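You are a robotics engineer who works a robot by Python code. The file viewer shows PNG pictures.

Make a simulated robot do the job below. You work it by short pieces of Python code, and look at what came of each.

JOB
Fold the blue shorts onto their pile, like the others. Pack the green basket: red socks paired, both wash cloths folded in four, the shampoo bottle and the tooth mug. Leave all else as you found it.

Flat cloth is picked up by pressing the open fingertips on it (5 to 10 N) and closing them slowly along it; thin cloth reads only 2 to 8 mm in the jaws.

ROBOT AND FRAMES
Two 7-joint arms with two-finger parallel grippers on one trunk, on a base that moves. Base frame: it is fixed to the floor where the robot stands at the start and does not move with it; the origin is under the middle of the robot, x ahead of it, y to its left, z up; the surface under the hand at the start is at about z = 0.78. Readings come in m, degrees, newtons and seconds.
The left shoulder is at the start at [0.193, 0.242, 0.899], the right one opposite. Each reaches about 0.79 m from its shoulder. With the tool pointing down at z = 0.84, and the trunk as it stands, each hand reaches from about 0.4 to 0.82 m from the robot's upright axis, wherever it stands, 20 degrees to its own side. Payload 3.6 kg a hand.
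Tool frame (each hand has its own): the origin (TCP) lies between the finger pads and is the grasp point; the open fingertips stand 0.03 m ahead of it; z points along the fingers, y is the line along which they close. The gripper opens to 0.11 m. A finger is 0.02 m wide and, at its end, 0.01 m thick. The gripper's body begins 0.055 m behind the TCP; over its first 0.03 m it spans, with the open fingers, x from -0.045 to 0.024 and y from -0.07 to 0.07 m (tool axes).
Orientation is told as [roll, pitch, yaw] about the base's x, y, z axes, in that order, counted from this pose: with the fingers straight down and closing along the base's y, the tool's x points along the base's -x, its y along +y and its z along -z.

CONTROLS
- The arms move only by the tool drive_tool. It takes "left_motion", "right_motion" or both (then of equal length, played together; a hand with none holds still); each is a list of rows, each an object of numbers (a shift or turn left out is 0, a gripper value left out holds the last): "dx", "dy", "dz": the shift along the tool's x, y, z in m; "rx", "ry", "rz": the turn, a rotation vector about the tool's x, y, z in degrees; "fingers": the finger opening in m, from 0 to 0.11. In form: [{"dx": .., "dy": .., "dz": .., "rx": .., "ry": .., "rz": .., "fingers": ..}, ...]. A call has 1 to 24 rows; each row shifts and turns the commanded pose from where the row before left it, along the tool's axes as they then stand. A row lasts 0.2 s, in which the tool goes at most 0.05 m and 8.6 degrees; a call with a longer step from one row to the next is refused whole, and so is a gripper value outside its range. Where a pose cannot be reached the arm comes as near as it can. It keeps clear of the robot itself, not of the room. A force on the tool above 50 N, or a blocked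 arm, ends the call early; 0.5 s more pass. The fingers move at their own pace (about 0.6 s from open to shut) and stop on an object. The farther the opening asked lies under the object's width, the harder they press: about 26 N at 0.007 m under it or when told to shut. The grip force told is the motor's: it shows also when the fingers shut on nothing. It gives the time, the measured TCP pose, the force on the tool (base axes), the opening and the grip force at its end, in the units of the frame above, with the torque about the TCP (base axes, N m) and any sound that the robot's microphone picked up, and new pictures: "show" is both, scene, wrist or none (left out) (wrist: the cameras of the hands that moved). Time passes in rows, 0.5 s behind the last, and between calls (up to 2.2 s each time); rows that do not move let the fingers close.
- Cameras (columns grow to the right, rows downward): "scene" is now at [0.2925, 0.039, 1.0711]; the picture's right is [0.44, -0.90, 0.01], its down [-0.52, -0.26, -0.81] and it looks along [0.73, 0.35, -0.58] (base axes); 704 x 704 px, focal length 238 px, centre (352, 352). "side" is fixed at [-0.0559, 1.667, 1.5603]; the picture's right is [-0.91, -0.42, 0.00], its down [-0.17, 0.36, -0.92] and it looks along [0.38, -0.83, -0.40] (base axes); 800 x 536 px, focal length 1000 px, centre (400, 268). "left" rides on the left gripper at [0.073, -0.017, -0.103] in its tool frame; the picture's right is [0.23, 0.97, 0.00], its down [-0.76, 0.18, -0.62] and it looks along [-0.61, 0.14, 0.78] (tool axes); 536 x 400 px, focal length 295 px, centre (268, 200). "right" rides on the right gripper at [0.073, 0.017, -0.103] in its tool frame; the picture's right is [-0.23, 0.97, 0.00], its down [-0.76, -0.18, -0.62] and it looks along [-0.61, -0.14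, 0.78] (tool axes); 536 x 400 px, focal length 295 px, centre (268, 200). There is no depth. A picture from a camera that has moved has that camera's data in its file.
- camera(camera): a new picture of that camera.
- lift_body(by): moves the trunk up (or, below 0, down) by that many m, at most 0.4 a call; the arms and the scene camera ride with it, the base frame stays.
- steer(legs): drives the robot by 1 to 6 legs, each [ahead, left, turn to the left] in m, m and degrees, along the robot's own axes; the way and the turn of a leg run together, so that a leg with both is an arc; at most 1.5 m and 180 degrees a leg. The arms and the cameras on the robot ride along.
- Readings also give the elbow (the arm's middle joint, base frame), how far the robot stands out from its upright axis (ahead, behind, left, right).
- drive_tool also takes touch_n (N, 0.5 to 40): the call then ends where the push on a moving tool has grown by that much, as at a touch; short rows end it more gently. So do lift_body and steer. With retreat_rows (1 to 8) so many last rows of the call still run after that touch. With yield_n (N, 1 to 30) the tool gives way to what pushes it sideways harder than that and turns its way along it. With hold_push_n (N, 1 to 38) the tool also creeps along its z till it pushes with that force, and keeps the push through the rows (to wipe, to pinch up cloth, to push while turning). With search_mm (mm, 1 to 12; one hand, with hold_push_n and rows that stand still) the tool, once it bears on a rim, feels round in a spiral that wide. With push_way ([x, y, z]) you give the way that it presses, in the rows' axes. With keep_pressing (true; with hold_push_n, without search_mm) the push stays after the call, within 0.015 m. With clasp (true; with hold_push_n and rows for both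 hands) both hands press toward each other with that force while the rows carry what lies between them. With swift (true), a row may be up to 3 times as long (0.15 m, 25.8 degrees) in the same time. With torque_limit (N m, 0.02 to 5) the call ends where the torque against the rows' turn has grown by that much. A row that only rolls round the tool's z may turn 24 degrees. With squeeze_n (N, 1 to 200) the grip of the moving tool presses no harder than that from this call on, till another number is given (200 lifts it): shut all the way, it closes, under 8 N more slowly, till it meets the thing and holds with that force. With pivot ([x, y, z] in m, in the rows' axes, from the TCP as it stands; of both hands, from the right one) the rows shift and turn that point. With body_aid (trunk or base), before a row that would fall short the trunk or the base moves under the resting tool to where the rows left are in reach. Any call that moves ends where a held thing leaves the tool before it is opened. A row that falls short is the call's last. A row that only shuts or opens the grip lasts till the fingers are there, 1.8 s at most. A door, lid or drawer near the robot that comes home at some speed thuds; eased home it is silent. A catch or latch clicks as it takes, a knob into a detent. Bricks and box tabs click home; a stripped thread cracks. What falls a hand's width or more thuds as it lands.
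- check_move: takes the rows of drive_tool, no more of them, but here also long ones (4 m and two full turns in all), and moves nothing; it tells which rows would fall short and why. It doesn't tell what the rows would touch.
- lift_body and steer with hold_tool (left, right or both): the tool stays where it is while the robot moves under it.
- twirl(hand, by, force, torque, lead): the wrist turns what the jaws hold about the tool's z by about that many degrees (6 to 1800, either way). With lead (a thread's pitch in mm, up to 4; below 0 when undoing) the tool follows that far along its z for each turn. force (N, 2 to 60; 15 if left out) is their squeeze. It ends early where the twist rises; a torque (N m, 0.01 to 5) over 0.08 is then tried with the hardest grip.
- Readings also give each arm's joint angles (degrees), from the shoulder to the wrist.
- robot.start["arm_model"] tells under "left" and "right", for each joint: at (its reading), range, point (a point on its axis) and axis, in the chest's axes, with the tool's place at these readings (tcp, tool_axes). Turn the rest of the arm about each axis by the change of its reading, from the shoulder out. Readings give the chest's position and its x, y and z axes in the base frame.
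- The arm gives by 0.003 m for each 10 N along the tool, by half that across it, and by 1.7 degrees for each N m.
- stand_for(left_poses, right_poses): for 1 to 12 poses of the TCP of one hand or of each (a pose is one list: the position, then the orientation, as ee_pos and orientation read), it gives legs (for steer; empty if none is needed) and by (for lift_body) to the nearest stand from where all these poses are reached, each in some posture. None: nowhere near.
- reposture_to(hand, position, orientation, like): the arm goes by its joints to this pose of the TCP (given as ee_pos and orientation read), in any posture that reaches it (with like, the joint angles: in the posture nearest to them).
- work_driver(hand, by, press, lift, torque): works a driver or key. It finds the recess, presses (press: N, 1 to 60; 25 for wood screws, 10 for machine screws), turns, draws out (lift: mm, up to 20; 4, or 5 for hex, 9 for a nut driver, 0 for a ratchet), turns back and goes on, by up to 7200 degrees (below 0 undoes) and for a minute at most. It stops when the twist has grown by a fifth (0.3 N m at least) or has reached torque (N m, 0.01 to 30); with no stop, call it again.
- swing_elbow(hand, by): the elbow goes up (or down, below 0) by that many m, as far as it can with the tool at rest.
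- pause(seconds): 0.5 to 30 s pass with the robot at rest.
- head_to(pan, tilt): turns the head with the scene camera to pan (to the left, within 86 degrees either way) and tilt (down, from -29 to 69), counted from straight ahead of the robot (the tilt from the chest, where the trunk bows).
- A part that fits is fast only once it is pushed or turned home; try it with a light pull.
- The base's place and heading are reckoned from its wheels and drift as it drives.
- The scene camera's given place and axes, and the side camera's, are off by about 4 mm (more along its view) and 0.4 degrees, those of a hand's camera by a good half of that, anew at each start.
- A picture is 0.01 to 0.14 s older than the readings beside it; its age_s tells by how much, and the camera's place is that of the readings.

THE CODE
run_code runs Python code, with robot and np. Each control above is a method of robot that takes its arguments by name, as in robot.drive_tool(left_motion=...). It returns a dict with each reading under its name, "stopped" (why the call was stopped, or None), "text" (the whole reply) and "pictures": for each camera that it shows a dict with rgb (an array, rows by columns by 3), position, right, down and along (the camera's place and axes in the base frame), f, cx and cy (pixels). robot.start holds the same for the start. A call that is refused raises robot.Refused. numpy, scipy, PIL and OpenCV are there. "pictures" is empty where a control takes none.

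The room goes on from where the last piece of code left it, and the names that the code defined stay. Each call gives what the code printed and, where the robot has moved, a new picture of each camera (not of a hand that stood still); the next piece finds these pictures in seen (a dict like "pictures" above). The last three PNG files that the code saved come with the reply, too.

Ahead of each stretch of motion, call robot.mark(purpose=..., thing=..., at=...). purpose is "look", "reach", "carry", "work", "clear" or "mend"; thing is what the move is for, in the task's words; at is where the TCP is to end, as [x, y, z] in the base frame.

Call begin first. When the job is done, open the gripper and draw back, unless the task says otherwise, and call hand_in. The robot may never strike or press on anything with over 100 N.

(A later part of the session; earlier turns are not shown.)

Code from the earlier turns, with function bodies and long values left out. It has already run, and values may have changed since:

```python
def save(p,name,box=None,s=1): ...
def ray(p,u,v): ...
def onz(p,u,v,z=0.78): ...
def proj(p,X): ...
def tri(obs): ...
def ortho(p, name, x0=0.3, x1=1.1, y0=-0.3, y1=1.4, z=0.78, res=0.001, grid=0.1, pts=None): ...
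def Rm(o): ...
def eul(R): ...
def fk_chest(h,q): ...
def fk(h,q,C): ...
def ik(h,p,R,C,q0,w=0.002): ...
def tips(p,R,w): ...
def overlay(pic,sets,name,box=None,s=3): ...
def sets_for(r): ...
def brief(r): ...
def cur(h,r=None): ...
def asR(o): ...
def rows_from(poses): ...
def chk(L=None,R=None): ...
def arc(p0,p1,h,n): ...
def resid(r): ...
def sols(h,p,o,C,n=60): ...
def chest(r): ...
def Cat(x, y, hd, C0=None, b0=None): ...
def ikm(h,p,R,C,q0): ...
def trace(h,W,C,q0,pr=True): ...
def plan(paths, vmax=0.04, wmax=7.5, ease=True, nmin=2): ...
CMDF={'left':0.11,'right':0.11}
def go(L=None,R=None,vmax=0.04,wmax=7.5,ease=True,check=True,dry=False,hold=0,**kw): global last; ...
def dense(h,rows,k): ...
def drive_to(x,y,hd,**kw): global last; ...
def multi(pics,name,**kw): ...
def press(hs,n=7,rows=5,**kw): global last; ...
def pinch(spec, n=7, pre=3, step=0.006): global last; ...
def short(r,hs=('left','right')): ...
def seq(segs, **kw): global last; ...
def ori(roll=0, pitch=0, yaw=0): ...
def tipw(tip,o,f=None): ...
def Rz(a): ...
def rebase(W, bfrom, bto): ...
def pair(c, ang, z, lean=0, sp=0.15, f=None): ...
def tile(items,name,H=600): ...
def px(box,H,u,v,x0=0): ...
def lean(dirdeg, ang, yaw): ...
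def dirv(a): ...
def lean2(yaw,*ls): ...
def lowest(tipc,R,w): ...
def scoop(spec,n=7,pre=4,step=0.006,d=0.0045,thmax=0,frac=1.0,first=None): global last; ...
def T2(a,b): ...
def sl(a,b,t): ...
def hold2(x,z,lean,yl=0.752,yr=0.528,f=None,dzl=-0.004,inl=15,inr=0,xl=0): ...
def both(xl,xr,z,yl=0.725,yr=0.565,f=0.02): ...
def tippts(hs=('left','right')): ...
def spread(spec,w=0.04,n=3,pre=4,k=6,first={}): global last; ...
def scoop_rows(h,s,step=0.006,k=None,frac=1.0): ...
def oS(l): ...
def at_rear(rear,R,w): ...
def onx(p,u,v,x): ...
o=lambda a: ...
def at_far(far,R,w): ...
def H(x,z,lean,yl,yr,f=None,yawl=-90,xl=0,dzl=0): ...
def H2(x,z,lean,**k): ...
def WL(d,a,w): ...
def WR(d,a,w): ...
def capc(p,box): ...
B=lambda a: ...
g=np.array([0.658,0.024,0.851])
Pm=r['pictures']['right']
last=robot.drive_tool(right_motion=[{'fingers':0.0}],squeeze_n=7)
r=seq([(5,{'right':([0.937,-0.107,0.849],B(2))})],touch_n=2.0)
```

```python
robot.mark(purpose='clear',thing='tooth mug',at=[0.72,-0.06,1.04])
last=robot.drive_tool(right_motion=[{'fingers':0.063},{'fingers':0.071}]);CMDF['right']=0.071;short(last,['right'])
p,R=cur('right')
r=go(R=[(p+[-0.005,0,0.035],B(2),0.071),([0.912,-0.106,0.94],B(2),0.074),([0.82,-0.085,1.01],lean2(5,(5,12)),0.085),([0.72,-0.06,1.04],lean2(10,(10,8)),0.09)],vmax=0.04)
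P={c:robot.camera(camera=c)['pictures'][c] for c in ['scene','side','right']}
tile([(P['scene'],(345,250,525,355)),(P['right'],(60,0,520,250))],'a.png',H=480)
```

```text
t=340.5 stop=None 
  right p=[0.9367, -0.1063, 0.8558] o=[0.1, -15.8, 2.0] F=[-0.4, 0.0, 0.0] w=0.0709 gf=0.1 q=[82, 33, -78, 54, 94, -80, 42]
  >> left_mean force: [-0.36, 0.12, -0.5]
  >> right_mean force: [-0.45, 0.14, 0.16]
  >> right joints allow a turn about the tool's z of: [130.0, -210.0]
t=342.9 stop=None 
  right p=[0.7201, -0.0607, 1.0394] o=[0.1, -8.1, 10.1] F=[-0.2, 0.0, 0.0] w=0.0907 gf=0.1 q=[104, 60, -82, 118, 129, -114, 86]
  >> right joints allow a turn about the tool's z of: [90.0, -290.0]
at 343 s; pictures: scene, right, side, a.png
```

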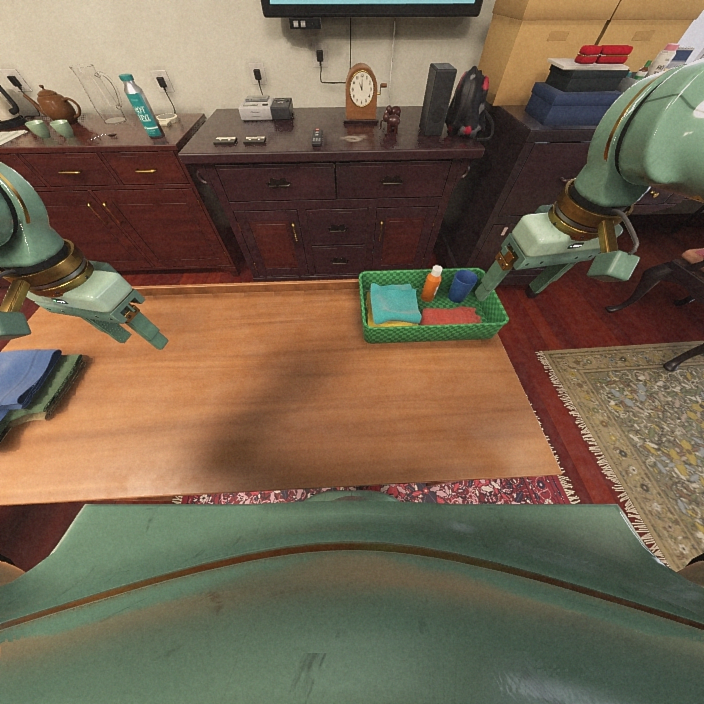

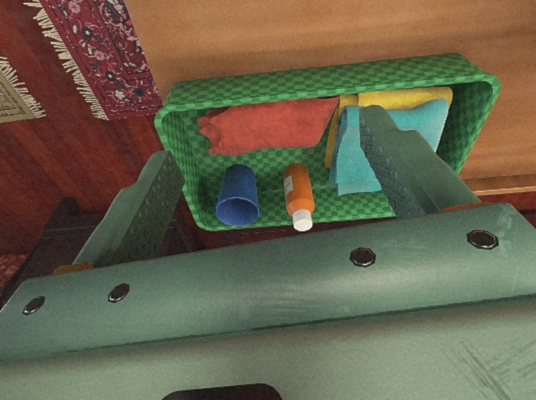

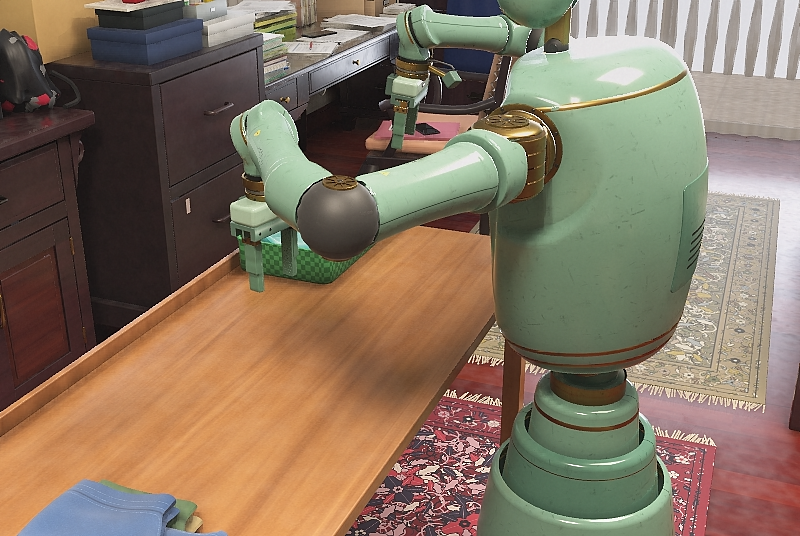

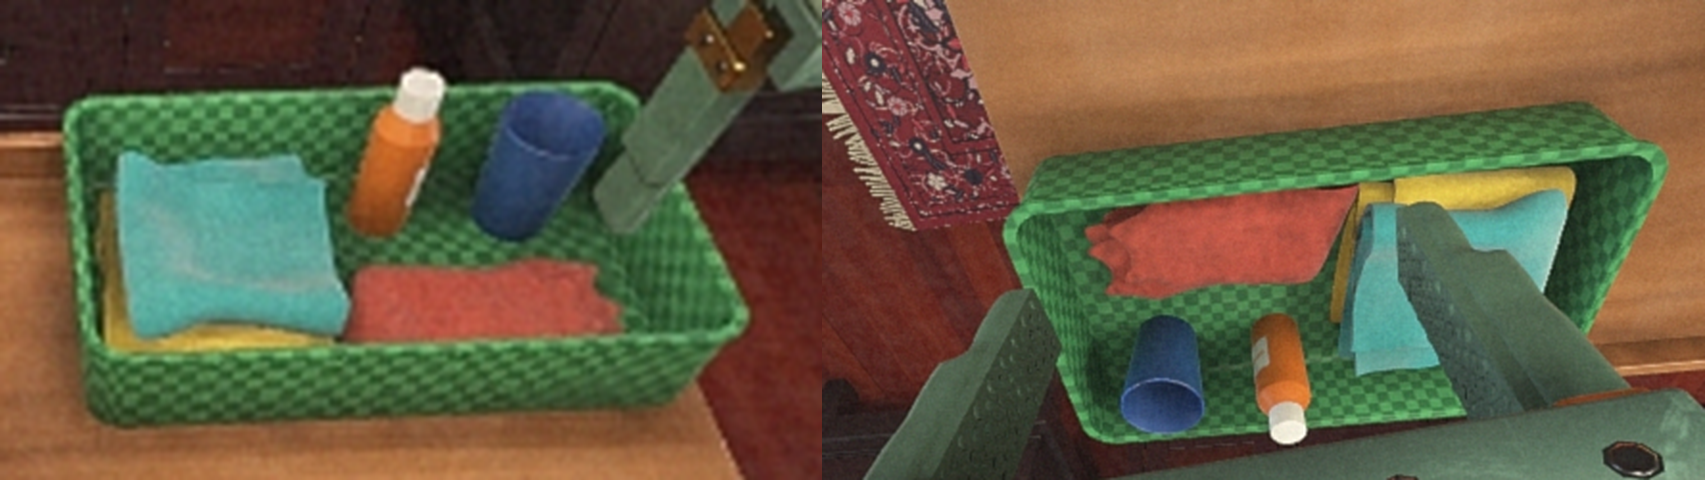

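```python
P={c:robot.camera(camera=c)['pictures'][c] for c in ['scene','side','right','left']}
S0=robot.start['pictures']
tile([(S0['side'],(0,0,800,536)),(P['side'],(0,0,800,536))],'a.png',H=536)
tile([(S0['scene'],(0,0,704,704)),(P['scene'],(0,300,200,500))],'b.png',H=704)
print(tri([(P['scene'],437,269.5),(P['right'],303,223)]))
```

```text
(array([ 0.94088103, -0.02113716,  0.88422154]), [array([ 0., -0.]), array([ 0. , -0.1])])
at 343 s; pictures: a.png, b.png
```

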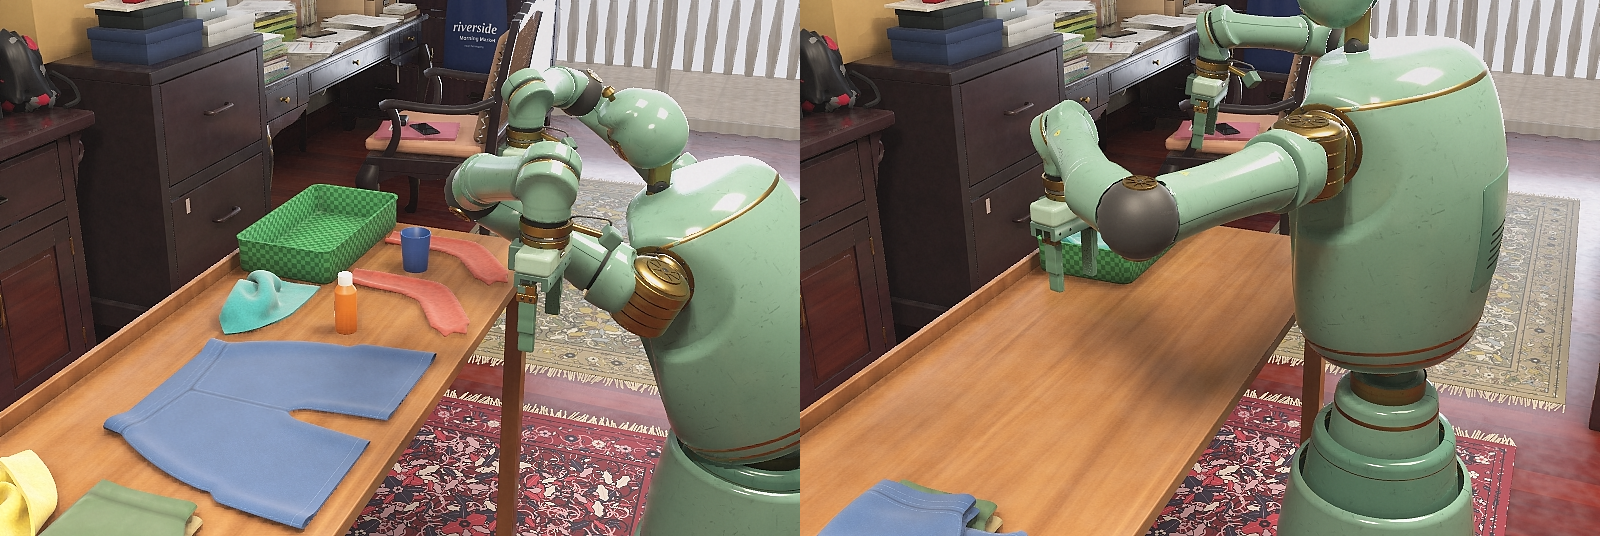

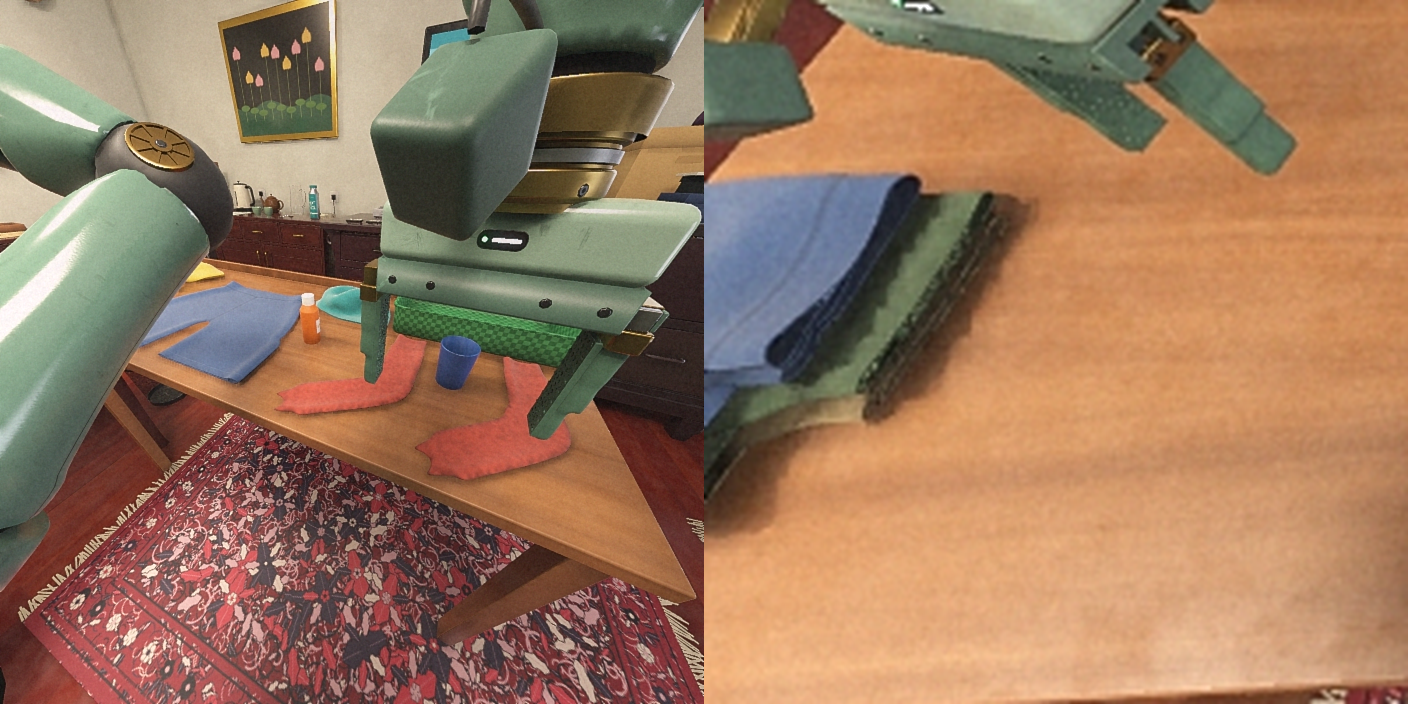

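Request:
hand_in()

```text
Handed in.
```

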